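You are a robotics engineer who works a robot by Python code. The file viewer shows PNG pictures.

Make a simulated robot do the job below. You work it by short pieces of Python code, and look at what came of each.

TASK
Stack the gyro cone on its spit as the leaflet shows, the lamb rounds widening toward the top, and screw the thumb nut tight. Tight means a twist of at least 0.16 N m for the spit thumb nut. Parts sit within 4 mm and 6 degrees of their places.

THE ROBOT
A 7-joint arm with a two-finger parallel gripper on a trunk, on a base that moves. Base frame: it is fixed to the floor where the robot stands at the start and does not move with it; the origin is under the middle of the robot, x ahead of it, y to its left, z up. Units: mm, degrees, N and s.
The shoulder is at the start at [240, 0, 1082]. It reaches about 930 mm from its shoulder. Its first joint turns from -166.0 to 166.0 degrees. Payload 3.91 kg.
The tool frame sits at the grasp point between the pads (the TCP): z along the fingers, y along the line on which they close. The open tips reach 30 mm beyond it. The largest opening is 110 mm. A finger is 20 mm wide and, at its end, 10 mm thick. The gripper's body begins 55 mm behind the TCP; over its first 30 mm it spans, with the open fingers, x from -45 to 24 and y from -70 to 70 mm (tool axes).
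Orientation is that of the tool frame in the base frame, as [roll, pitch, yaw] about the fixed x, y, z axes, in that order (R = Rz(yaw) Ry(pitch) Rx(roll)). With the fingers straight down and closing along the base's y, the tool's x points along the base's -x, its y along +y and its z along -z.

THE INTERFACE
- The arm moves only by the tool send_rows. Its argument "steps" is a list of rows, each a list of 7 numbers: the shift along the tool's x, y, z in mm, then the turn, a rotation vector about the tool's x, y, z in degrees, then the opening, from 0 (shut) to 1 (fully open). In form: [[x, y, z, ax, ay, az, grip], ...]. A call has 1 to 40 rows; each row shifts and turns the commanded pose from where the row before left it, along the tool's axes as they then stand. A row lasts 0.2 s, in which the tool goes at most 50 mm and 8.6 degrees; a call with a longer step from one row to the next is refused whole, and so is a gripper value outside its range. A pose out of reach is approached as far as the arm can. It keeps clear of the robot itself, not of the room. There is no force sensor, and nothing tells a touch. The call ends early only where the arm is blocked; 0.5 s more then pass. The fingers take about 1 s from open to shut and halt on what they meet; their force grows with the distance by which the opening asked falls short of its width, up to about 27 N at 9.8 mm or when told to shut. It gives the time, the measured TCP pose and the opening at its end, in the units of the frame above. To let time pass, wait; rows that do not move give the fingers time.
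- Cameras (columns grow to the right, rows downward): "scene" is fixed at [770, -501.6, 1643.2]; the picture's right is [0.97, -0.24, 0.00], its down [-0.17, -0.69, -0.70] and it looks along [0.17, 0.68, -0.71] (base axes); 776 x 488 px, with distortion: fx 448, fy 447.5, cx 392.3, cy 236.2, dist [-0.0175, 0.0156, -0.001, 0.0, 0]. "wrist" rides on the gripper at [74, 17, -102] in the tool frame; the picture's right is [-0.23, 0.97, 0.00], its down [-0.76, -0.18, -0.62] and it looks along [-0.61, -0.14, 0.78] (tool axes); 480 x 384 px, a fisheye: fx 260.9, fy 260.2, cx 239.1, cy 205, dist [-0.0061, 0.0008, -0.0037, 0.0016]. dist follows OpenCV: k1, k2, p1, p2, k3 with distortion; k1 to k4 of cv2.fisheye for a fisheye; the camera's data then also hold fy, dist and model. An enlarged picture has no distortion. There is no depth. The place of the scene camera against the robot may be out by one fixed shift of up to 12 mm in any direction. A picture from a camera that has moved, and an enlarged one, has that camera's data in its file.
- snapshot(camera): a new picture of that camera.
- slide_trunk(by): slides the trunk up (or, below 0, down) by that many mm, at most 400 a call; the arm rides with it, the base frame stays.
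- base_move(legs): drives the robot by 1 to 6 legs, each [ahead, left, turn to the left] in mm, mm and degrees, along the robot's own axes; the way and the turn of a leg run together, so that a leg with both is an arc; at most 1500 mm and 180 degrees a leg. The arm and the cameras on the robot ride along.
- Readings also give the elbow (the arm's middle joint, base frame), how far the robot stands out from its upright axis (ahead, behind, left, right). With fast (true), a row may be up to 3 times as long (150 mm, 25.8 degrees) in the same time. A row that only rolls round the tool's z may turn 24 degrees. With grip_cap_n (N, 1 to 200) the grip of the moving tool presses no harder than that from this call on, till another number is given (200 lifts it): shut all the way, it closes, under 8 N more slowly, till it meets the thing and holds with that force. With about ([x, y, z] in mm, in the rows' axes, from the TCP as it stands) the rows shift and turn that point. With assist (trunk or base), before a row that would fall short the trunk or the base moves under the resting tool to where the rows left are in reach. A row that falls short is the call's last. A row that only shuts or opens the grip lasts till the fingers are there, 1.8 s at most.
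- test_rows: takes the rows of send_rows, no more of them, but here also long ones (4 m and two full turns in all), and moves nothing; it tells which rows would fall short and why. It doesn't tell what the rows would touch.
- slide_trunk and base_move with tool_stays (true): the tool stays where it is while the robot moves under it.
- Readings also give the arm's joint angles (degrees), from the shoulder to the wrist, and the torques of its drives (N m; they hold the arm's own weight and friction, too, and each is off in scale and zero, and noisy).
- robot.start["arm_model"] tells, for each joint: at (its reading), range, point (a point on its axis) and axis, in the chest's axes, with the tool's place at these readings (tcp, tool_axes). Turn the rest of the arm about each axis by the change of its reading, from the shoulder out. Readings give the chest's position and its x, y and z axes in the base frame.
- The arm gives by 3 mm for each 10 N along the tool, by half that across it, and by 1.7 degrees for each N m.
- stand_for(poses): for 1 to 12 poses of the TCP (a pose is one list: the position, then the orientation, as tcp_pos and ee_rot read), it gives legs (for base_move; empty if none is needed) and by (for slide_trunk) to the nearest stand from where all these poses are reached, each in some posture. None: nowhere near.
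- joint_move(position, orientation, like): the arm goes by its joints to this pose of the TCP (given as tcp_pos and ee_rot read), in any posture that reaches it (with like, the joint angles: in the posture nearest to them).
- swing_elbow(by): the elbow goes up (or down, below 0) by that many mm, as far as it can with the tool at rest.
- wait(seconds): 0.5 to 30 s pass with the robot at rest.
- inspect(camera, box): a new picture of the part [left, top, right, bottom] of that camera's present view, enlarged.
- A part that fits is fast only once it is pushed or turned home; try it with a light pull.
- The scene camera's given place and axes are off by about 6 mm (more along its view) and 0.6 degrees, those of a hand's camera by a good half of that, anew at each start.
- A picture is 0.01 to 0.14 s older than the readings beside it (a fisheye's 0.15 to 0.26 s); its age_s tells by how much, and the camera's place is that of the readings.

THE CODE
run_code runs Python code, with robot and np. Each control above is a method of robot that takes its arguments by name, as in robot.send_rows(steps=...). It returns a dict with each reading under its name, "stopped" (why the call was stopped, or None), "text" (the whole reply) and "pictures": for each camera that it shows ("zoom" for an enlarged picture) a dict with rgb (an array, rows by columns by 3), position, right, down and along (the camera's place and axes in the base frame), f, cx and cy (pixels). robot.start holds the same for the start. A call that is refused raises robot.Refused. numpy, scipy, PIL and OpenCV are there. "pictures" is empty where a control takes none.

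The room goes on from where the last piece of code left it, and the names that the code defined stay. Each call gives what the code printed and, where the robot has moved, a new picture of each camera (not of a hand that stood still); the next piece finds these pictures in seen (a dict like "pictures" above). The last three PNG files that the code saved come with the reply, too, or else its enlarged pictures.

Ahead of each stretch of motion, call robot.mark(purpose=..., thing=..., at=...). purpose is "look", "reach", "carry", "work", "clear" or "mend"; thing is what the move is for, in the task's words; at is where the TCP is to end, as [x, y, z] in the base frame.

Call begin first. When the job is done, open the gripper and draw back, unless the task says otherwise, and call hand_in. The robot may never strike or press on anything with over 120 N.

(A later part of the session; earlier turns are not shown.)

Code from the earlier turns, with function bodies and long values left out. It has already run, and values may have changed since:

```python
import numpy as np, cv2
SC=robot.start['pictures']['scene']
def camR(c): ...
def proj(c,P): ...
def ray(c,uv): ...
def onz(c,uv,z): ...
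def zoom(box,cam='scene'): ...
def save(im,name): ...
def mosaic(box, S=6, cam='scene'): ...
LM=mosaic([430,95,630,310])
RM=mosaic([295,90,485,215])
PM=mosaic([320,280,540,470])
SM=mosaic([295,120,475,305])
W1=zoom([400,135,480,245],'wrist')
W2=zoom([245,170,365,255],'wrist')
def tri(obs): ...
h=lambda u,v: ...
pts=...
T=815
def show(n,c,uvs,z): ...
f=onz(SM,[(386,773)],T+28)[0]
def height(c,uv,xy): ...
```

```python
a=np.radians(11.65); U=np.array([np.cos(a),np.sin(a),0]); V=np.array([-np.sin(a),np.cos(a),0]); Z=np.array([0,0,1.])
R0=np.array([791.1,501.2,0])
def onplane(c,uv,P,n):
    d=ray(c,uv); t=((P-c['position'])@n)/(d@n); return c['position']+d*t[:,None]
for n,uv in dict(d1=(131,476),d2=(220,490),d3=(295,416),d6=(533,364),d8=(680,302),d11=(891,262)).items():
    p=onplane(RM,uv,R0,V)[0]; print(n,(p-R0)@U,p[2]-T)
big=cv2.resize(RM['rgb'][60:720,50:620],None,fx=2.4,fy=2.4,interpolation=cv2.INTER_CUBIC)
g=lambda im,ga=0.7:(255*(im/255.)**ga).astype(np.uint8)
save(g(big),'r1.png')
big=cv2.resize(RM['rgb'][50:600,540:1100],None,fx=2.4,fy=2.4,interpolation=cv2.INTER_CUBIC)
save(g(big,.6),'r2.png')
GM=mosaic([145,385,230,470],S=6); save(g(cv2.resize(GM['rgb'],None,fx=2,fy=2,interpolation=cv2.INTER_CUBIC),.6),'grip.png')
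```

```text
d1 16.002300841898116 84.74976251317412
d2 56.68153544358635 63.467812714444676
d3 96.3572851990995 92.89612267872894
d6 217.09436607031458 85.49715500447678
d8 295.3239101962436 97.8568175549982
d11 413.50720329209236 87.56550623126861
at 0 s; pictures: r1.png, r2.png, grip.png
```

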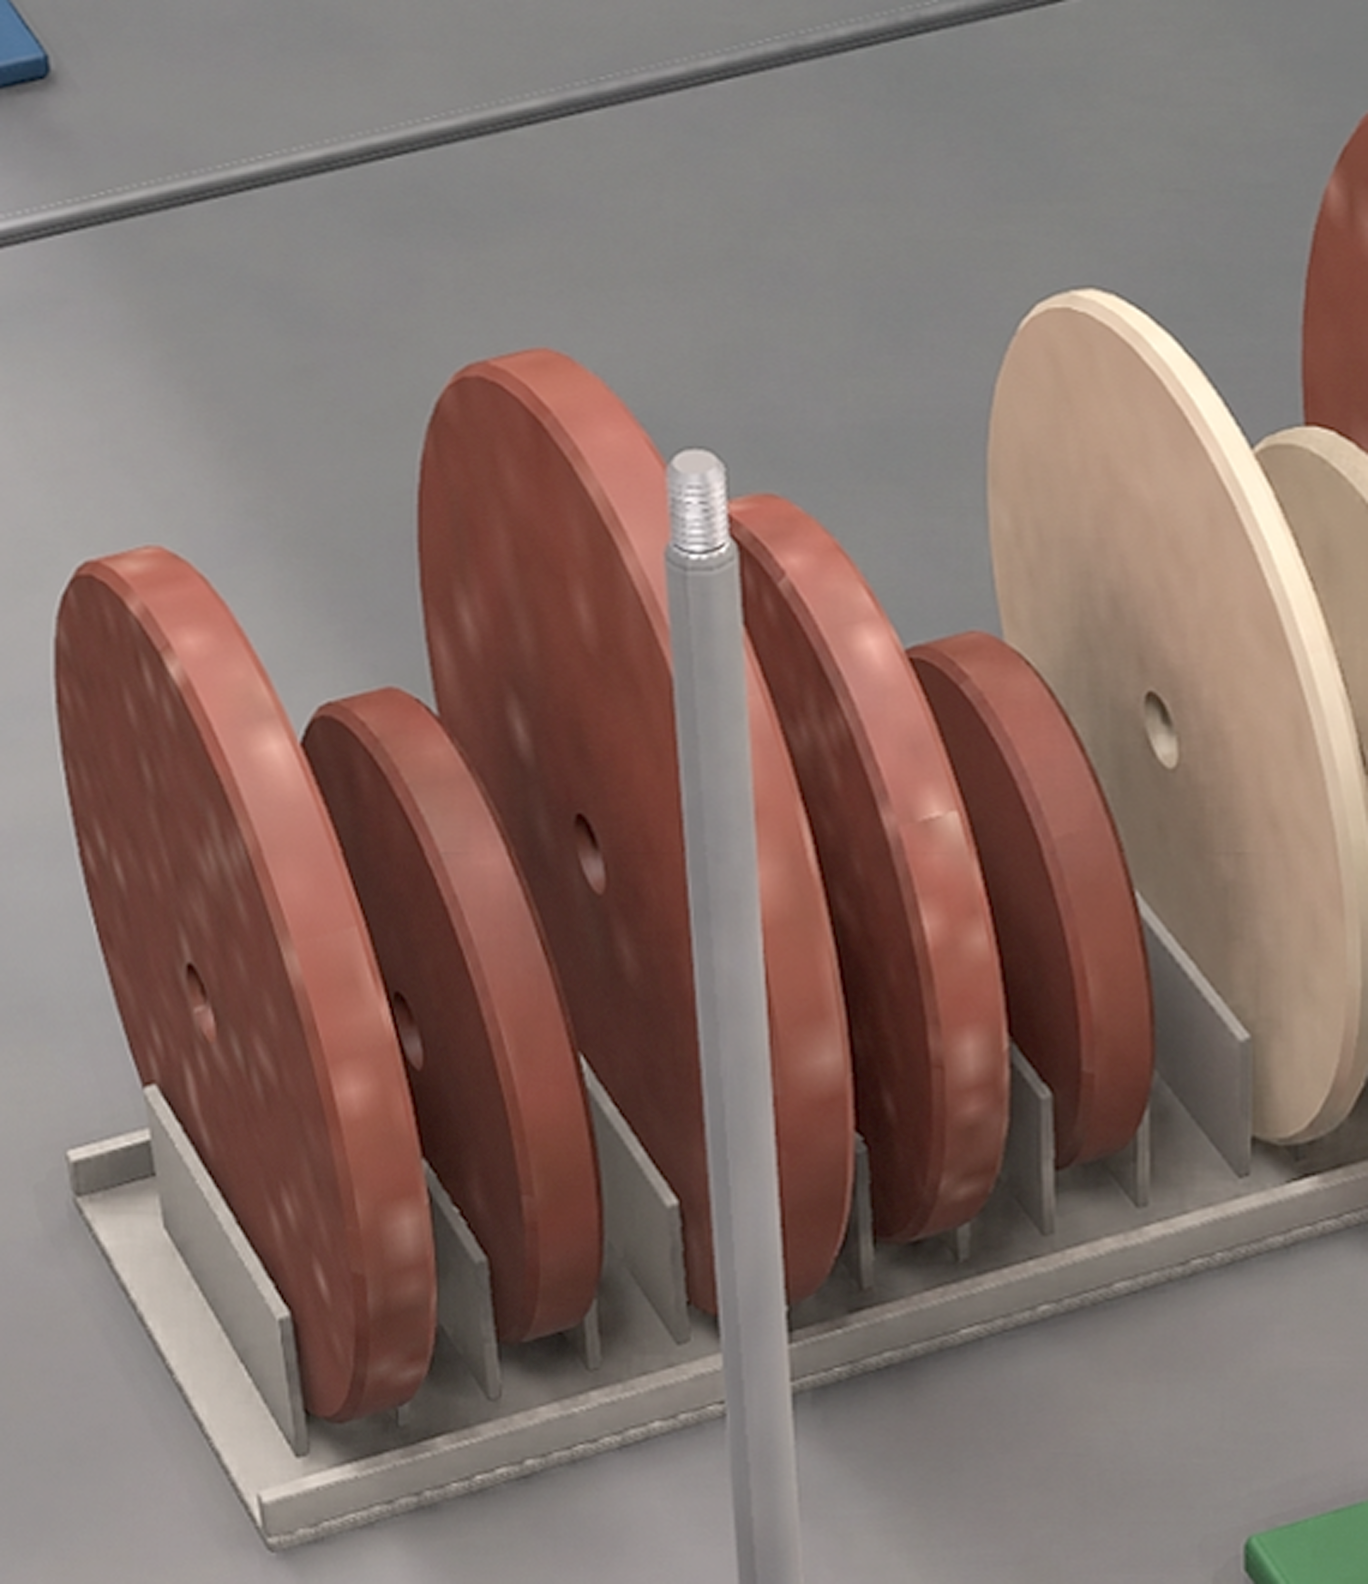

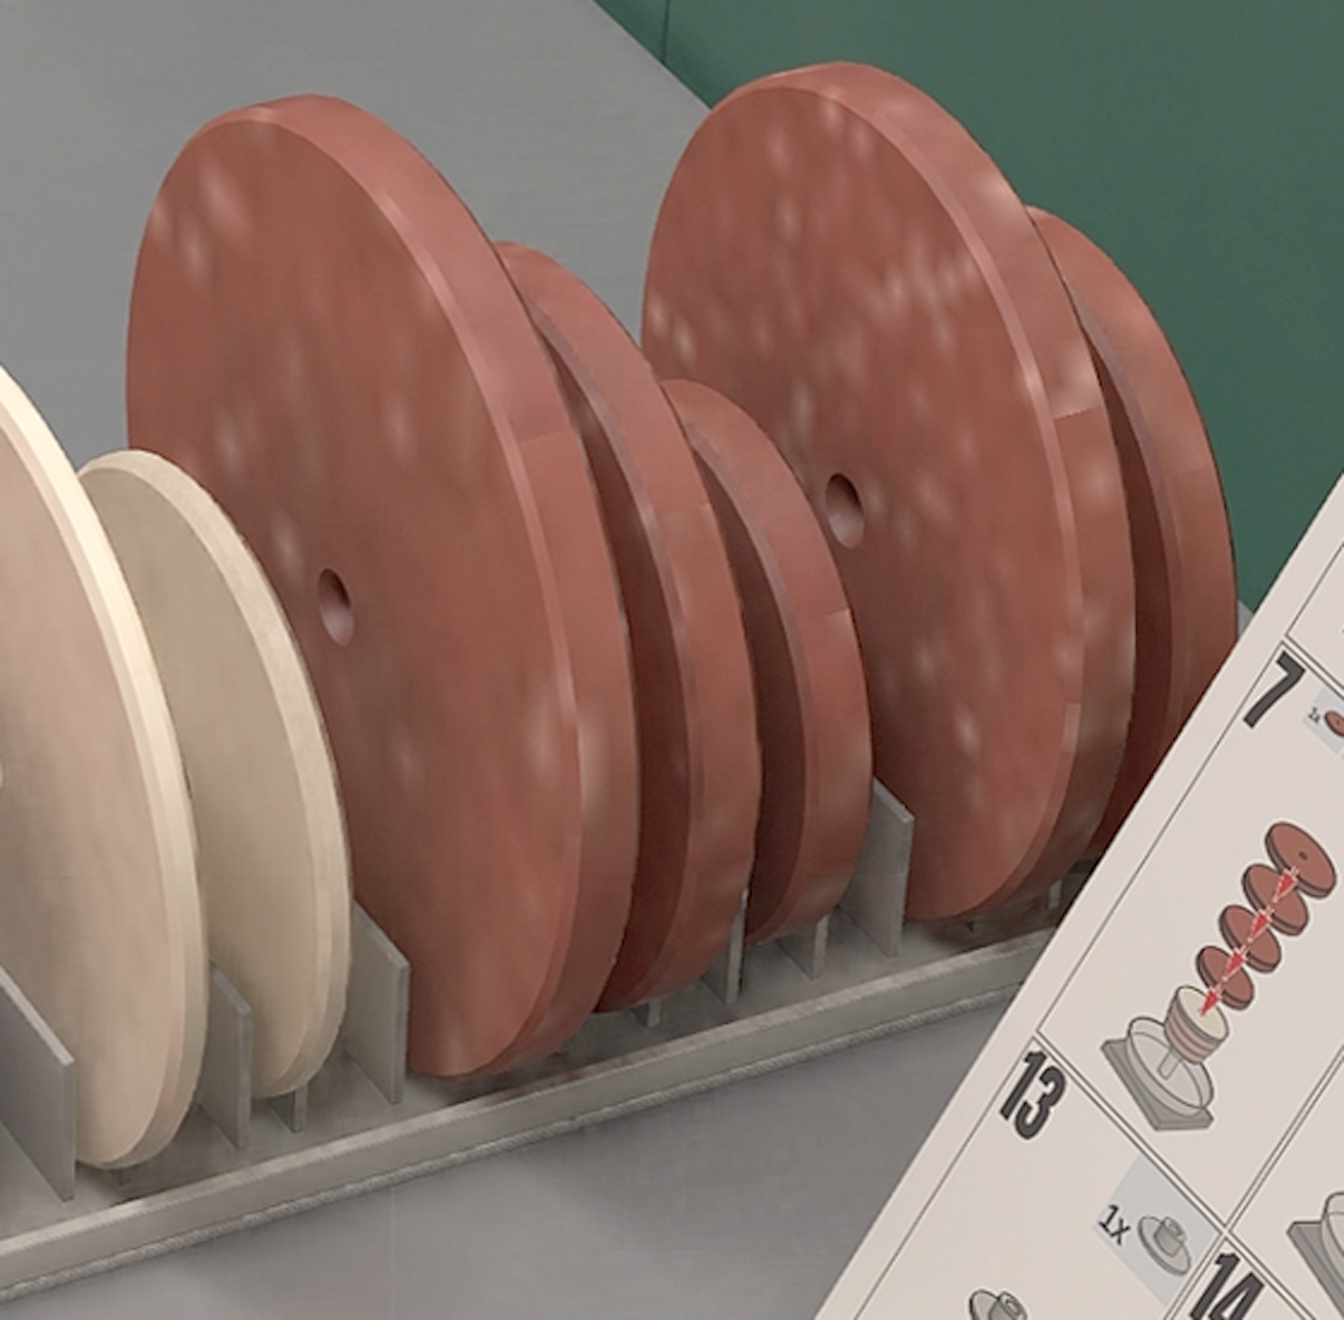

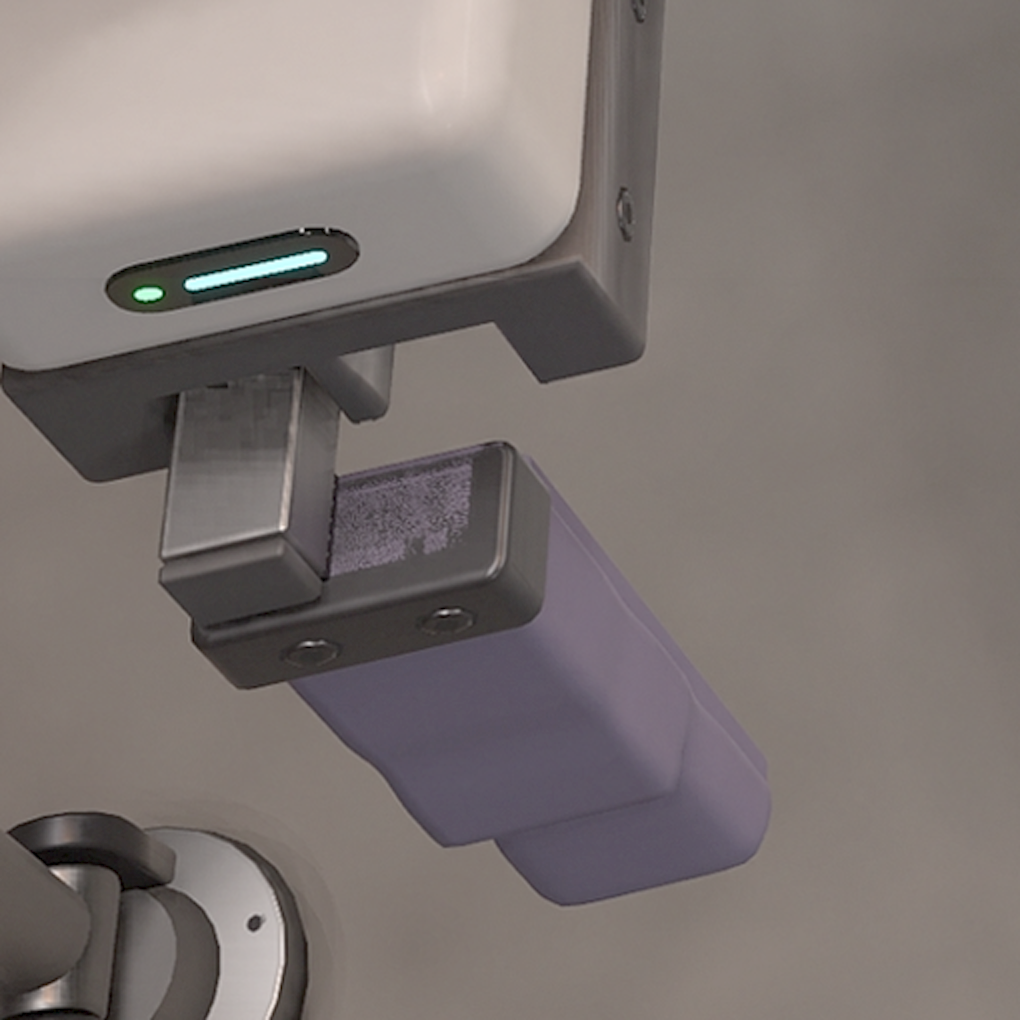

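```python
from scipy.optimize import least_squares
f1=lambda p:[((x+.5)/2.4-.5+50,(y+.5)/2.4-.5+60) for x,y in p]
f2=lambda p:[((x+.5)/2.4-.5+540,(y+.5)/2.4-.5+50) for x,y in p]
# far rim edge (right silhouette)
far={1:f1([(158,547),(200,572),(250,645),(300,755),(390,1000),(424,1150),(437,1280),(425,1375)]),
2:f1([(395,688),(440,720),(500,820),(560,970),(590,1090),(604,1220),(590,1295)]),
3:f1([(545,349),(600,378),(660,455),(800,790),(840,960),(855,1110),(835,1255)]),
4:f1([(775,494),(830,535),(905,648),(965,810),(1000,970),(1008,1080),(990,1190)]),
5:f1([(985,632),(1030,660),(1090,755),(1135,890),(1155,1030),(1140,1125)]),
6:f1([(1095,289),(1160,330),(1250,448),(1310,590)])+f2([(80,475),(140,620),(190,800),(209,970),(190,1095)]),
7:f2([(140,450),(200,485),(270,590),(320,720),(352,900),(335,1040)]),
8:f2([(320,95),(400,132),(490,242),(570,410),(625,630),(640,780),(620,950)]),
9:f2([(515,242),(580,283),(660,385),(715,505),(750,650),(762,770),(745,890)]),
10:f2([(690,380),(750,412),(810,505),(850,610),(873,760),(850,880)]),
11:f2([(850,63),(930,95),(1025,205),(1095,370),(1130,530),(1134,660),(1110,780)]),
12:f2([(1040,207),(1110,255),(1170,350),(1210,460),(1237,610)])}
th=np.linspace(0,2*np.pi,1441)
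def circ(C,r,e1,e2,t=th): return C+r*(np.outer(np.cos(t),e1)+np.outer(np.sin(t),e2))
def dcurve(c,pts3,uvs):
    q=proj(c,pts3); uvs=np.array(uvs,float)
    out=[]
    for p in uvs:
        d=np.linalg.norm(q-p,axis=1); i=min(int(d.argmin()),len(q)-2); t=q[i+1]-q[i]; t/=np.linalg.norm(t)
        out.append(t[0]*(p-q[i])[1]-t[1]*(p-q[i])[0])
    return np.array(out)
DISC={}
for i,uv in far.items():
    fn=lambda x:dcurve(RM,circ(R0+U*x[0]+Z*(T+4.5+x[1]),x[1],V,Z),uv)
    s=least_squares(fn,[30+40*(i-1),70]); DISC[i]=s.x
    print(i,s.x,np.abs(s.fun).max().round(1))
```

```text
1 [33.34 81.02] 1.9
2 [72.74 61.34] 1.7
3 [113.14  90.64] 1.7
4 [152.44  70.9 ] 1.9
5 [191.94  51.21] 2.3
6 [224.51  82.71] 4.4
7 [266.94  63.48] 2.8
8 [311.44  95.11] 2.8
9 [350.95  75.12] 2.2
10 [389.89  55.8 ] 3.1
11 [429.72  85.18] 0.8
12 [468.19  65.83] 1.7
at 0 s; pictures: none, as the robot has not moved
```

```python
w=robot.start['pictures']['wrist']
save(g(cv2.resize(w['rgb'],None,fx=3,fy=3,interpolation=cv2.INTER_CUBIC),.5),'w.png')
M=mosaic([0,100,400,488],S=3); save(g(M['rgb'],.5),'s.png')
M2=mosaic([400,0,776,400],S=3); save(g(M2['rgb'],.7),'s2.png')
```

```text
at 0 s; pictures: w.png, s.png, s2.png
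```

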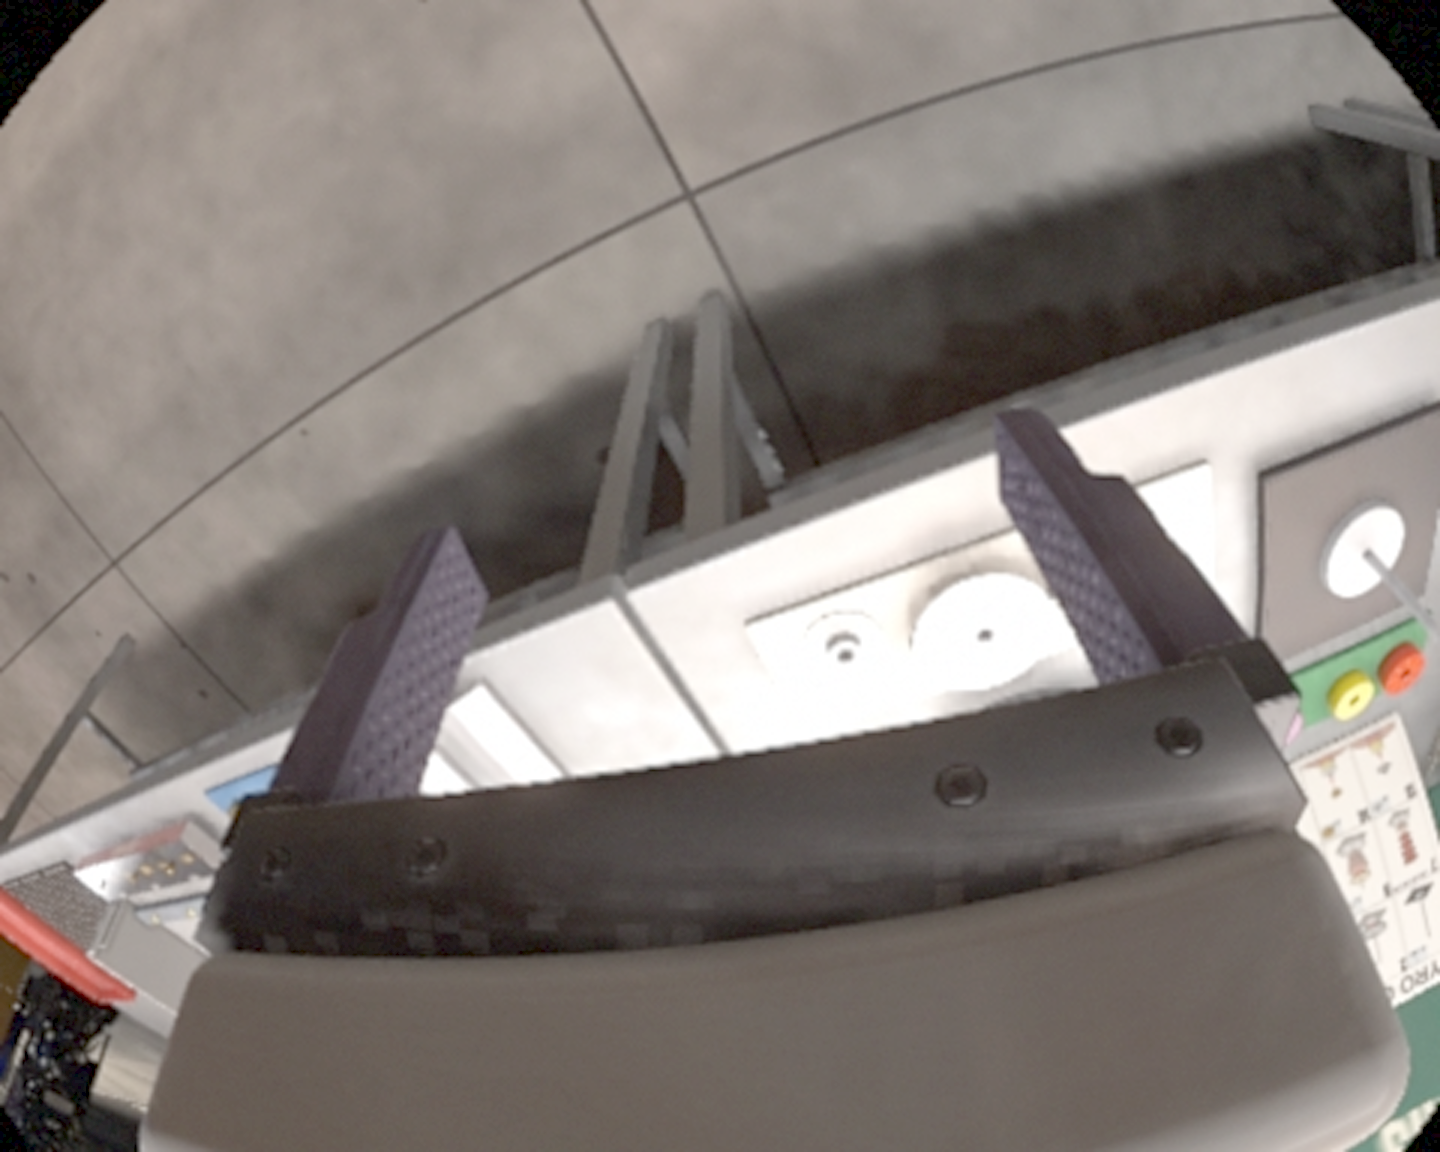

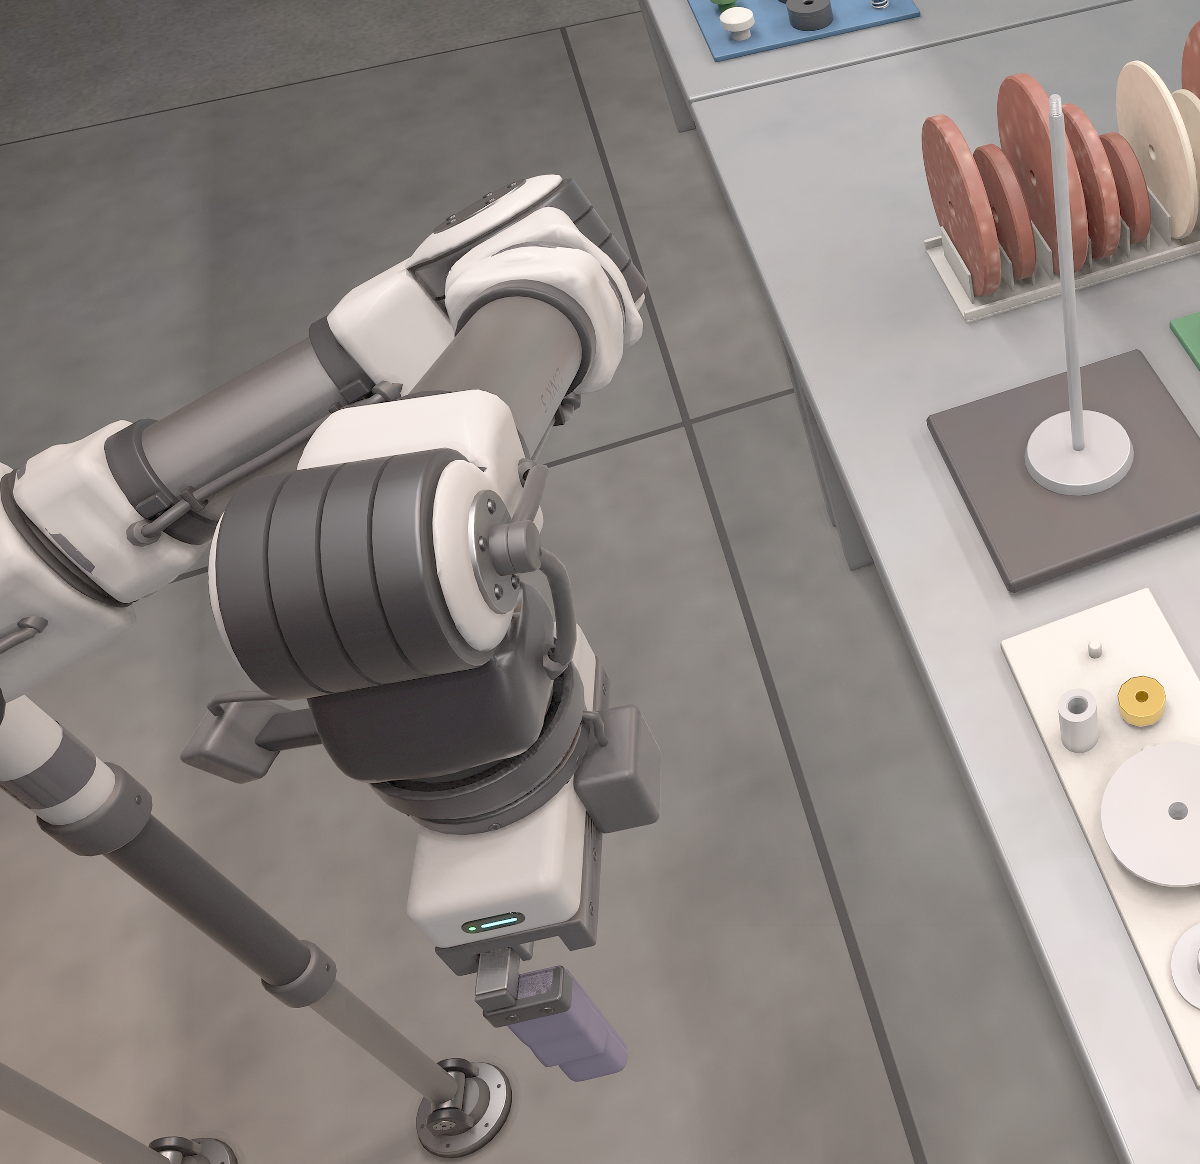

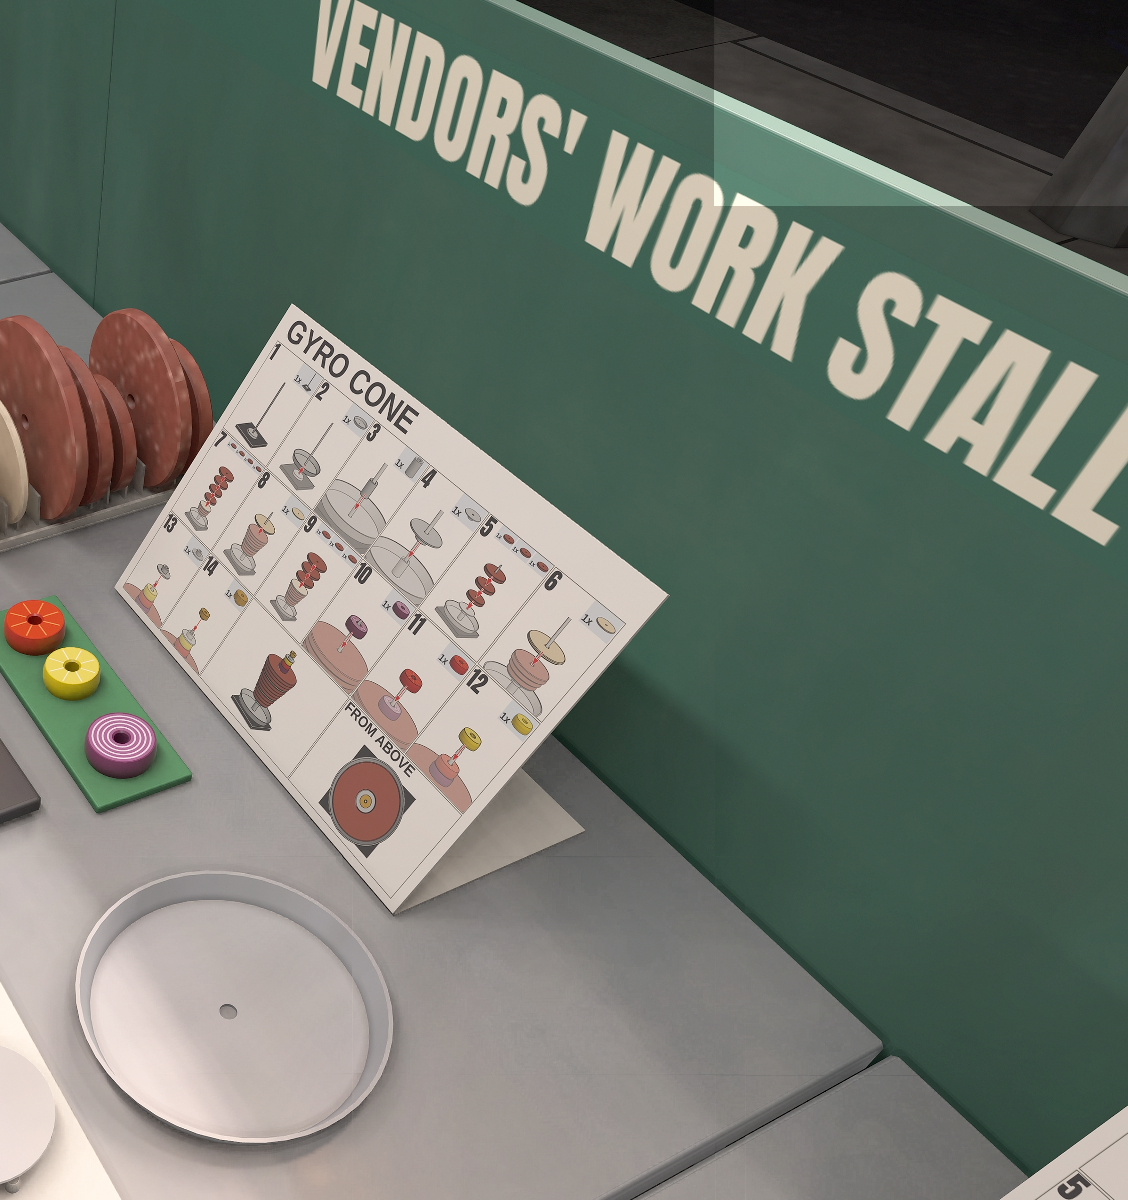

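```python
uv=lambda P:np.stack([np.atleast_2d(P)@U,np.atleast_2d(P)@V,np.atleast_2d(P)[:,2]],1).round(0).tolist()
print('feet',onz(M,[(463,1110),(195,1180)],10))
print('table edge',uv(onz(M,[(693,102),(900,590),(1135,1160)],T)))
print('legs',uv(onz(M,[(850,568),(832,525)],0)), uv(onz(w,[(713/3,292/3),(657/3,320/3),(1312/3,110/3)],0)))
print('wall',uv(onz(M2,[(52,270),(882,1046),(555,735)],T)))
print('leaf',uv(onz(M2,[(114,586),(393,912),(585,830)],T)))
print('leaftop',uv(onplane(M2,[(668,595)],onz(M2,[(393,912)],T)[0],V)),uv(onplane(M2,[(293,304)],onz(M2,[(114,586)],T)[0],V)))
print('walltop',uv(onplane(M2,[(490,0),(1128,293)],onz(M2,[(882,1046)],T)[0],U)))
# strut
ft=onz(M,[(452,1098)],40)[0]; print(ft)
n=np.cross(Z,ft*[1,1,0]); n/=np.linalg.norm(n)
print('strut',onplane(M,[(300,975),(95,810),(30,735)],ft,n))
# side box in plane y=-211-20
print('box',onplane(M,[(585,790),(640,778),(600,832),(658,820),(635,708)],np.array([0,-231.,0]),np.array([0,1.,0]))-[599.6,-210.8,1109.4])
print('cam',onplane(M,[(182,757),(245,783),(280,755),(235,700)],np.array([0,-214.,0]),np.array([0,1.,0]))-[599.6,-210.8,1109.4])
print('body',onplane(M,[(410,910),(420,838),(580,905),(545,885),(440,950),(452,975),(597,942),(577,920)],np.array([0,-211-55.,0]),np.array([0,1.,0]))-[599.6,-210.8,1109.4])
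```

```text
feet [[ 108.76  173.59   10.  ]
 [-166.06  168.72   10.  ]]
table edge [[724.0, 751.0, 815.0], [729.0, 3.0, 815.0], [729.0, -433.0, 815.0]]
legs [[748.0, 716.0, 0.0], [746.0, 812.0, -0.0]] [[768.0, -437.0, 0.0], [772.0, -537.0, 0.0], [773.0, 699.0, 0.0]]
wall [[1426.0, 751.0, 815.0], [1428.0, -479.0, 815.0], [1432.0, -152.0, 815.0]]
leaf [[1191.0, 178.0, 815.0], [1193.0, -241.0, 815.0], [1381.0, -243.0, 815.0]]
leaftop [[1344.0, -241.0, 1073.0]] [[1344.0, 178.0, 1071.0]]
walltop [[1428.0, 127.0, 1313.0], [1428.0, -340.0, 1314.0]]
[107.53 177.23  40.  ]
strut [[104.79 172.71 394.65]
 [102.08 168.25 715.73]
 [106.63 175.74 808.07]]
box [[ 28.95 -20.2  114.86]
 [ 47.14 -20.2  115.15]
 [ 25.49 -20.2   86.33]
 [ 45.37 -20.2   86.03]
 [ 56.76 -20.2  155.87]]
cam [[-81.88  -3.2  154.23]
 [-72.82  -3.2  133.95]
 [-57.28  -3.2  145.24]
 [-55.92  -3.2  177.3 ]]
body [[-19.25 -55.2  122.68]
 [ -1.47 -55.2  162.02]
 [ 25.6  -55.2  102.33]
 [ 20.2  -55.2  119.87]
 [-21.17 -55.2   93.41]
 [-24.24 -55.2   74.7 ]
 [ 22.82 -55.2   74.66]
 [ 21.78 -55.2   92.89]]
at 0 s; pictures: none, as the robot has not moved
```

```python
from scipy.spatial.transform import Rotation as Rot
def W(u,v,z): return U*u+V*v+Z*z
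def Ryz(y,z):
    z=np.array(z,float); z/=np.linalg.norm(z); y=np.array(y,float); y=y-z*(y@z); y/=np.linalg.norm(y)
    return np.stack([np.cross(y,z),y,z],1)
def eul(R): return Rot.from_matrix(R).as_euler('xyz',degrees=True)
def Rof(e): return Rot.from_euler('xyz',e,degrees=True).as_matrix()
def pose(p,R): return [float(x) for x in list(p)+list(eul(R))]
for ps in ([pose(W(1336,331,961),Ryz(U,-Z))],[pose(W(1700,331,1100),Ryz(U,-Z))],
   [pose(W(1336,331,961),Ryz(U,-Z)),pose(W(1336,331,1100),Ryz(U,-Z)),pose(W(900,331,990),Ryz(U,-Z)),pose(W(830,58,930),Ryz(Z,U)),pose(W(830,58,1200),Ryz(Z,U))]):
    r=robot.stand_for(poses=ps); print(r['text'] if r else r)
r=robot.test_rows(steps=[[-200,100,0,0,0,0,1],[0,0,0,45,0,0,1]]); print(r)
```

```text
legs: [[450.0, 450.0, 0.0]]
by: 0.0
legs: None
by: None
legs: None
by: None
{'stopped': None, 'text': 'every row is in reach', 'every row is in reach': '', 'pictures': {}}
at 0 s; pictures: scene, wrist
```

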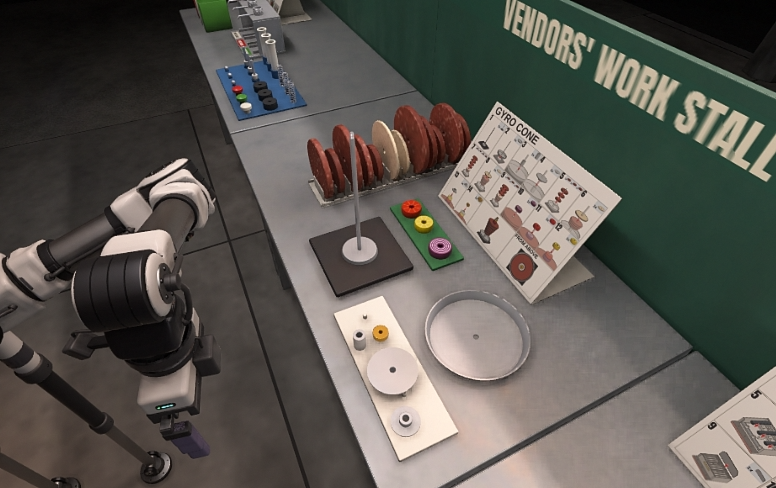

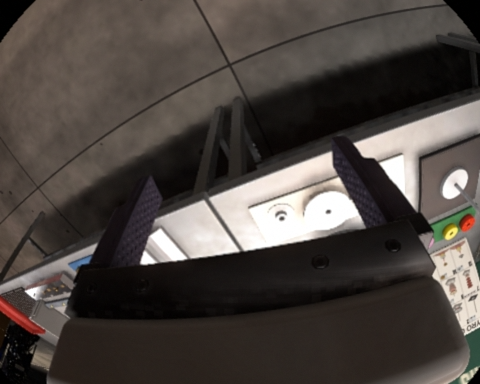

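```python
for u in (1200,1280,1400,1480,1560,1640):
    r=robot.stand_for(poses=[pose(W(u,0,1000),Ryz(U,-Z))]); print(u,r['legs'],r['by'])
for y in (1000,1200,1400,1600,1800):
    r=robot.stand_for(poses=[pose(np.array([240,y,1000.]),Ryz(U,-Z))]); print('y',y,r['legs'],r['by'])
AM=robot.start['arm_model']
q0=np.array(AM['at']); PT=np.array(AM['point']); AX=np.array(AM['axis']); AX/=np.linalg.norm(AX,axis=1,keepdims=True); RG=np.array(AM['range'])
TCP0=np.array(AM['tcp']); TR0=np.array(AM['tool_axes']).T
def rv(ax,a):
    K=np.array([[0,-ax[2],ax[1]],[ax[2],0,-ax[0]],[-ax[1],ax[0],0]]); return np.eye(3)+np.sin(a)*K+(1-np.cos(a))*K@K
def fk(q):
    R=np.eye(3);t=np.zeros(3);P=[];A=[]
    for i in range(7):
        P.append(R@PT[i]+t);A.append(R@AX[i])
        Ri=rv(AX[i],np.radians(q[i]-q0[i])); t=R@(PT[i]-Ri@PT[i])+t; R=R@Ri
    return R@TCP0+t,R@TR0,np.array(P),np.array(A)
p,R,P,A=fk(np.zeros(7)); print(p,R,P,A,sep='\n')
```

```text
1200 [[375.0, 150.0, 0.0]] 0.0
1280 [[450.0, 225.0, 0.0]] 0.0
1400 [[525.0, 150.0, 0.0]] 0.0
1480 None None
1560 None None
1640 None None
y 1000 [[0.0, 450.0, 0.0]] 0.0
y 1200 [[0.0, 675.0, 0.0]] 0.0
y 1400 [[0.0, 900.0, 0.0]] 0.0
y 1600 [[0.0, 1050.0, 0.0]] 0.0
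y 1800 [[0.0, 1200.0, 0.0], [0.0, 0.0, 15.0]] 0.0
[ 100.06    0.13 -925.01]
[[-1. -0.  0.]
 [-0.  1.  0.]
 [-0.  0. -1.]]
[[ 100.      0.    100.  ]
 [ 100.      0.      0.  ]
 [  99.99    0.02 -107.97]
 [ 135.28   -0.03 -360.02]
 [  99.96    0.03 -475.24]
 [ 100.05    0.1  -720.01]
 [ 100.06    0.1  -790.01]]
[[ 0.  0. -1.]
 [ 0. -1.  0.]
 [ 0. -0. -1.]
 [ 0. -1.  0.]
 [-0.  0. -1.]
 [ 0. -1. -0.]
 [ 0.  0. -1.]]
at 0 s; pictures: scene, wrist
```

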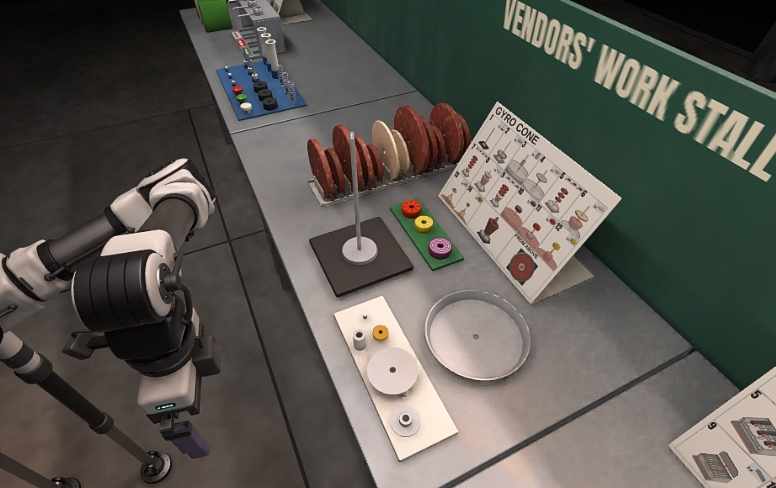

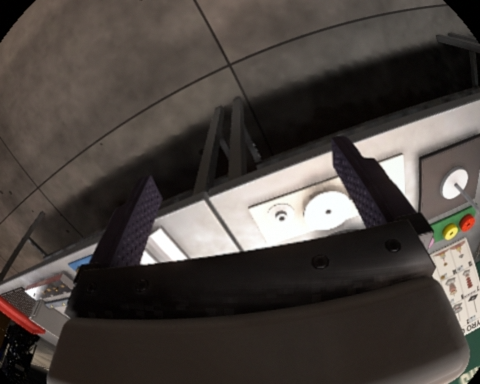

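```python
def Rz(a): c,s=np.cos(np.radians(a)),np.sin(np.radians(a)); return np.array([[c,-s,0],[s,c,0],[0,0,1.]])
def Ry(a): c,s=np.cos(np.radians(a)),np.sin(np.radians(a)); return np.array([[c,0,s],[0,1,0],[-s,0,c]])
def Rx(a): c,s=np.cos(np.radians(a)),np.sin(np.radians(a)); return np.array([[1,0,0],[0,c,-s],[0,s,c]])
E0=np.array([35.28,0,-360.]);W0_=np.array([-35.28,0,-360.]);LA=np.linalg.norm(E0);AO=np.degrees(np.arctan2(35.28,360))
SW=np.arange(-180,180,6.)
def ik_all(p,R,st,sw=SW):
    # st=(x,y,heading,zshoulder). swivel 0=elbow down, + = to the left. returns q(n,2,7), elbow(n,3), wrist
    Rb=Rz(st[2]); S=np.array([st[0],st[1],st[3]])+Rb@[240,0,0]
    Wc=p-205*R[:,2]; d=Rb.T@(Wc-S); D=np.linalg.norm(d)
    if D>2*LA-1: return None
    bend=2*np.degrees(np.arccos(D/2/LA)); q4=bend+2*AO
    w=E0+Ry(-q4)@W0_; a1=w/np.linalg.norm(w); a2=E0-a1*(E0@a1); hh=np.linalg.norm(a2); a2/=hh; A0=np.stack([a1,a2,np.cross(a1,a2)],1)
    b1=d/D; dn=-Z+b1*b1[2]; dn/=np.linalg.norm(dn); lf=np.cross(b1,dn)
    s=np.radians(sw); b2=np.outer(np.cos(s),dn)+np.outer(np.sin(s),lf)
    B=np.stack([np.tile(b1,(len(s),1)),b2,np.cross(b1,b2)],2); Rs=B@A0.T
    def zyz(M,sg):
        b=sg*np.arccos(np.clip(M[:,2,2],-1,1)); a=np.arctan2(sg*M[:,1,2],sg*M[:,0,2]); c=np.arctan2(sg*M[:,2,1],-sg*M[:,2,0])
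        return -np.degrees(np.stack([a,b,c],1))
    qa=zyz(Rs,-1)
    Mw=np.transpose(Rs@Ry(-q4),(0,2,1))@(Rb.T@R@np.diag([-1,1,-1.]))
    qs=np.stack([np.c_[qa,np.full(len(s),q4),zyz(Mw,sg)] for sg in (-1,1)],1)
    El=S+(Rs@E0)@Rb.T
    return qs,El,Wc,S
def marg(q): return np.minimum(q-RG[:,0],RG[:,1]-q).min(-1)
st0=(0,0,0,1082.8)
qs,El,Wc,S=ik_all(np.array([599.6,-210.8,1109.4]),Rof([179.9,0,-180]),st0,np.arange(80,110,4.))
print(np.c_[np.arange(80,110,4.),qs[:,0],El])
```

```text
[[  80.    -23.73   99.19   60.71  108.69   70.43  114.08   88.44  575.19  113.76 1157.31]
 [  84.    -25.3   102.05   62.75  108.69   68.57  111.03   89.67  568.65  120.66 1173.75]
 [  88.    -26.78  104.96   64.74  108.69   66.68  108.03   90.99  561.4   126.46 1190.3 ]
 [  92.    -28.17  107.93   66.67  108.69   64.74  105.06   92.38  553.45  131.13 1206.9 ]
 [  96.    -29.48  110.93   68.57  108.69   62.76  102.15   93.86  544.85  134.64 1223.45]
 [ 100.    -30.72  113.98   70.43  108.69   60.72   99.29   95.42  535.64  136.98 1239.88]
 [ 104.    -31.87  117.06   72.27  108.69   58.61   96.48   97.08  525.87  138.14 1256.12]
 [ 108.    -32.94  120.17   74.09  108.69   56.44   93.74   98.83  515.58  138.12 1272.07]]
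at 0 s; pictures: none, as the robot has not moved
```

```python
SP=np.array([900.4,57.8])
def toT(P): P=np.asarray(P); return np.stack([P@U,P@V,P[...,2]],-1)
def boxd(Q,lo,hi): return np.linalg.norm(np.maximum(np.maximum(np.array(lo)-Q,Q-np.array(hi)),0),axis=-1)
def envd(P,stack=1090):
    Q=toT(P)
    d=boxd(Q,[729,-2000,775],[1430,2000,815])
    d=np.minimum(d,boxd(Q,[890,240,815],[1345,425,1005]))
    d=np.minimum(d,boxd(Q,[1260,-243,815],[1345,178,1073]))
    d=np.minimum(d,boxd(Q,[1428,-2000,0],[1500,2000,1314]))
    r=np.hypot(Q[...,0]-SP[0],Q[...,1]-SP[1])
    d=np.minimum(d,np.hypot(np.maximum(r-5,0),np.maximum(Q[...,2]-1172,0)))
    d=np.minimum(d,np.hypot(np.maximum(r-100,0),np.maximum(Q[...,2]-stack,0)))
    return d
def bodyd(P,st):
    Q=(P-np.array([st[0],st[1],0]))@Rz(st[2])
    return boxd(Q,[-150,-200,0],[150,200,st[3]+150])
ts=np.linspace(0,1,7)[:,None,None]
def evalpose(p,R,st,stack=1090):
    o=ik_all(p,R,st)
    if o is None: return None
    qs,El,Wc,S=o
    up=S+(El-S)*ts; fo=El+(Wc-El)*ts
    cl=np.minimum(envd(up,stack).min(0),envd(fo,stack).min(0))-60
    bd=np.minimum(bodyd(up[4:],st).min(0),bodyd(fo,st).min(0))-60
    return qs,marg(qs),cl,bd,El
def stand(ub,vb,h,zs): P=W(ub,vb,0); return (P[0],P[1],h+11.65,zs)
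def keyposes(psi,phi=0,sy=1):
    zt=U*np.cos(np.radians(psi))+V*np.sin(np.radians(psi))
    d=Z*np.cos(np.radians(phi))+V*np.sin(np.radians(phi))
    K=[(W(*SP,z)-zt*r,Ryz(Z*sy,zt),z-30) for z,r in((930,60),(1000,70),(1090,85),(1195,60),(1195,85))]
    for u,r in((901,81),(941,61),(1060,51),(1180,95),(1258,56),(1336,66)):
        for l in (0,130): K.append((W(u,331,820+r)+d*(r+5)+Z*l,Ryz(U,-d),1050))
    return K
res=[]
for ub in (440,480,520):
  for vb in (-80,0,80,160,240,320,370):
    for h in (-30,-15,0,15,30,45):
      for zs in (1082,1160):
        st=stand(ub,vb,h,zs)
        K=keyposes(0)[5:]
        sc=[]
        for side in (1,-1):
            m=[]
            for p,R,sk in K:
                e=evalpose(p,R,st,sk)
                if e is None: m.append(-99);break
                mm=np.minimum(e[1][:,:].max(1),np.minimum(e[2],e[3])/2); m.append(mm[SW*side>=0].max())
            sc.append(min(m))
        if max(sc)<5: continue
        for psi in range(-90,91,15):
            ms=[evalpose(p,R,st,sk) for p,R,sk in keyposes(psi)[:5]]
            if any(e is None for e in ms): continue
            for k,side in enumerate((1,-1)):
                m=min(np.minimum(e[1].max(1),np.minimum(e[2],e[3])/2)[SW*side>=0].max() for e in ms)
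                res.append((min(m,sc[k]),m,sc[k],ub,vb,h,zs,psi,side))
res.sort(reverse=True)
for r in res[:25]: print(np.round(r,1))
print()
for r in [r for r in res if r[-1]==1][:25]: print(np.round(r,1))
```

```text
[   7.1   15.8    7.1  440.   160.   -15.  1160.    90.    -1. ]
[   7.1   10.4    7.1  440.   160.   -15.  1160.    75.    -1. ]
[   5.1   17.6    5.1  480.   240.   -30.  1160.    90.    -1. ]
[   5.1   13.8    5.1  480.   240.   -30.  1160.    75.    -1. ]
[   5.1    5.6    5.1  480.   240.   -30.  1160.    60.    -1. ]
[   4.9    4.9    6.   440.    80.     0.  1160.    90.    -1. ]
[   2.8    2.8    7.1  440.   160.   -15.  1160.    60.    -1. ]
[   1.1    1.1    6.   440.    80.     0.  1160.    75.    -1. ]
[  -0.9   -0.9   11.9  520.   -80.    30.  1160.   -75.     1. ]
[  -0.9   -0.9    8.7  520.   -80.    45.  1160.   -75.     1. ]
[  -0.9   -0.9    8.3  520.   -80.    45.  1082.   -75.     1. ]
[  -2.4   -2.4    8.2  480.     0.    30.  1082.   -75.     1. ]
[  -3.2   -3.2    5.1  480.   240.   -30.  1160.    45.    -1. ]
[  -3.3   -3.3   11.9  520.   -80.    30.  1160.   -60.     1. ]
[  -3.9   -3.9    7.7  440.    80.    15.  1082.   -75.     1. ]
[  -4.8   -4.8    5.1  480.     0.    30.  1160.   -75.     1. ]
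[  -5.8   -5.8    6.   440.    80.     0.  1160.    60.    -1. ]
[  -6.5   -6.5    7.1  440.   160.   -15.  1160.    45.    -1. ]
[  -7.3   -7.3    8.3  520.   -80.    45.  1082.   -60.     1. ]
[  -7.3   -7.3    5.1  480.     0.    30.  1160.    90.     1. ]
[  -8.3   -8.3    5.1  480.     0.    30.  1160.    75.     1. ]
[  -8.6   -8.6    8.7  520.   -80.    45.  1160.    90.     1. ]
[  -9.5   -9.5   -2.8  440.    80.    15.  1082.    90.    -1. ]
[  -9.6   -9.6    8.7  520.   -80.    45.  1160.   -60.     1. ]
[ -10.1  -10.1    6.   440.    80.     0.  1160.   -60.    -1. ]

[  -0.9   -0.9   11.9  520.   -80.    30.  1160.   -75.     1. ]
[  -0.9   -0.9    8.7  520.   -80.    45.  1160.   -75.     1. ]
[  -0.9   -0.9    8.3  520.   -80.    45.  1082.   -75.     1. ]
[  -2.4   -2.4    8.2  480.     0.    30.  1082.   -75.     1. ]
[  -3.3   -3.3   11.9  520.   -80.    30.  1160.   -60.     1. ]
[  -3.9   -3.9    7.7  440.    80.    15.  1082.   -75.     1. ]
[  -4.8   -4.8    5.1  480.     0.    30.  1160.   -75.     1. ]
[  -7.3   -7.3    8.3  520.   -80.    45.  1082.   -60.     1. ]
[  -7.3   -7.3    5.1  480.     0.    30.  1160.    90.     1. ]
[  -8.3   -8.3    5.1  480.     0.    30.  1160.    75.     1. ]
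[  -8.6   -8.6    8.7  520.   -80.    45.  1160.    90.     1. ]
[  -9.6   -9.6    8.7  520.   -80.    45.  1160.   -60.     1. ]
[ -10.3   -0.9  -10.3  440.    80.     0.  1160.   -75.     1. ]
[ -10.3   -8.7  -10.3  440.    80.     0.  1160.    90.     1. ]
[ -10.3   -9.2  -10.3  440.    80.     0.  1160.    75.     1. ]
[ -10.6  -10.6    8.7  520.   -80.    45.  1160.    75.     1. ]
[ -10.8  -10.8  -10.3  440.    80.     0.  1160.    45.     1. ]
[ -10.8  -10.8    5.1  480.     0.    30.  1160.    60.     1. ]
[ -10.9  -10.9   11.9  520.   -80.    30.  1160.   -45.     1. ]
[ -11.   -11.     7.7  520.   370.    45.  1082.   -75.     1. ]
[ -11.1  -11.1    7.7  520.   370.    45.  1082.   -15.     1. ]
[ -11.4  -11.4  -10.3  440.    80.     0.  1160.   -60.     1. ]
[ -11.6  -11.6  -10.3  440.    80.     0.  1160.    60.     1. ]
[ -11.8  -11.8   11.9  520.   -80.    30.  1160.    90.     1. ]
[ -12.   -12.     8.2  480.     0.    30.  1082.   -60.     1. ]
at 0 s; pictures: none, as the robot has not moved
```

```python
from scipy.ndimage import map_coordinates, gaussian_filter
def basis(n):
    n=np.array(n,float); n/=np.linalg.norm(n); e1=np.cross(n,[0.3,0.9,0.1]); e1/=np.linalg.norm(e1); return e1,np.cross(n,e1)
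def edges(c,C,r,n=Z,win=8,N=90,sig=1.0,mask=None,pol=0):
    e1,e2=basis(n); t=np.linspace(0,2*np.pi,N,endpoint=False)
    P3=circ(C,r,e1,e2,t); q=proj(c,P3); q2=proj(c,circ(C,r,e1,e2,t+1e-3)); tg=q2-q; tg/=np.linalg.norm(tg,axis=1,keepdims=True); nr=np.c_[tg[:,1],-tg[:,0]]
    nr*=np.sign(((q-proj(c,C))*nr).sum(1))[:,None]
    s=np.arange(-win,win+.01,.25); X=q[:,None,:]+nr[:,None,:]*s[None,:,None]
    im=gaussian_filter(c['rgb'].astype(float),(sig,sig,0))
    pr=np.stack([map_coordinates(im[...,k],[X[...,1],X[...,0]],order=1,mode='nearest') for k in range(3)],-1)
    gr=np.gradient(pr,axis=1)*4
    gm=np.linalg.norm(gr,axis=2) if pol==0 else pol*gr.sum(2)/1.7
    i=gm.argmax(1); ok=(i>0)&(i<len(s)-1)&(gm.max(1)>3)
    h_,w_=im.shape[:2]; ok&=(q[:,0]>2)&(q[:,0]<w_-3)&(q[:,1]>2)&(q[:,1]<h_-3)
    if mask is not None: ok&=mask(P3-C)
    return X[np.arange(N),i][ok]
def cdist(c,C,r,n,uvs):
    # signed pixel distance to projected circle
    e1,e2=basis(n); q=proj(c,circ(C,r,e1,e2,np.linspace(0,2*np.pi,361)))
    d=np.linalg.norm(uvs[:,None]-q[None,:-1],axis=2); i=d.argmin(1); t=q[i+1]-q[i-1-(i==0)]; t/=np.linalg.norm(t,axis=1,keepdims=True); e=uvs-q[i]
    return t[:,0]*e[:,1]-t[:,1]*e[:,0]
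def fitc(c,C,r,n=Z,wins=(8,4),fixr=False,**k):
    C=np.array(C,float)
    for win in wins:
        E=edges(c,C,r,n,win,**k)
        if fixr:
            s=least_squares(lambda x:cdist(c,C+x,r,n,E),[0,0,0.],loss='cauchy',f_scale=.7,diff_step=None,x_scale=1); C=C+s.x
        else:
            e1,e2=basis(n)
            s=least_squares(lambda x:cdist(c,C+e1*x[0]+e2*x[1],r+x[2],n,E),[0,0,0.],loss='cauchy',f_scale=.7); C=C+e1*s.x[0]+e2*s.x[1]; r+=s.x[2]
    return C,r,E,float(np.median(np.abs(s.fun)))
def overlay(c,circs=(),pts=(),sc=1,ga=.8,lines=()):
    im=g(cv2.resize(c['rgb'],None,fx=sc,fy=sc,interpolation=cv2.INTER_CUBIC),ga).copy()
    F=lambda q:np.round(((q+.5)*sc-.5)*16).astype(np.int32)
    for C,r,n in circs:
        e1,e2=basis(n)
        for q in proj(c,circ(np.array(C),r,e1,e2,np.linspace(0,2*np.pi,int(np.clip(r*3,16,90)),endpoint=False))): cv2.circle(im,tuple(int(x) for x in F(q)),16,(0,255,0),-1,cv2.LINE_AA,4)
    for a_,b_ in lines:
        for q in proj(c,np.linspace(a_,b_,25)): cv2.circle(im,tuple(int(x) for x in F(q)),16,(0,255,255),-1,cv2.LINE_AA,4)
    for p in pts:
        q=proj(c,p)[0] if len(p)==3 else np.array(p); cv2.circle(im,tuple(int(x) for x in F(q)),30,(0,128,255),-1,cv2.LINE_AA,4)
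    return im
cs=[]
for n_,C,r,k in [('hole',[1064.6,-47.4,818],6.2,{}),('floor',[1064.6,-47.4,818],97,dict(wins=(12,4),mask=lambda d:d@V>0)),('rimout',[1062,-50,841],108,dict(wins=(12,4))),('rimin',[1062,-50,841],105,dict(wins=(5,3),pol=1,mask=lambda d:d@V>0))]:
    C,r,E,e=fitc(PM,C,r,**k); print(n_,C,r,len(E),e); cs.append((C,r,Z))
save(overlay(PM,cs)[:700,560:],'o.png')
```

```text
hole [1064.49  -47.51  818.  ] 6.2852291981101835 90 0.12517593569859514
floor [1064.16  -47.26  818.  ] 96.839778512078 45 0.2223476361800572
rimout [1063.69  -48.84  841.  ] 108.43604960348141 90 0.40935422927861587
rimin [1063.49  -48.43  841.  ] 105.18018598652591 45 0.28039054969847005
at 0 s; pictures: o.png
```

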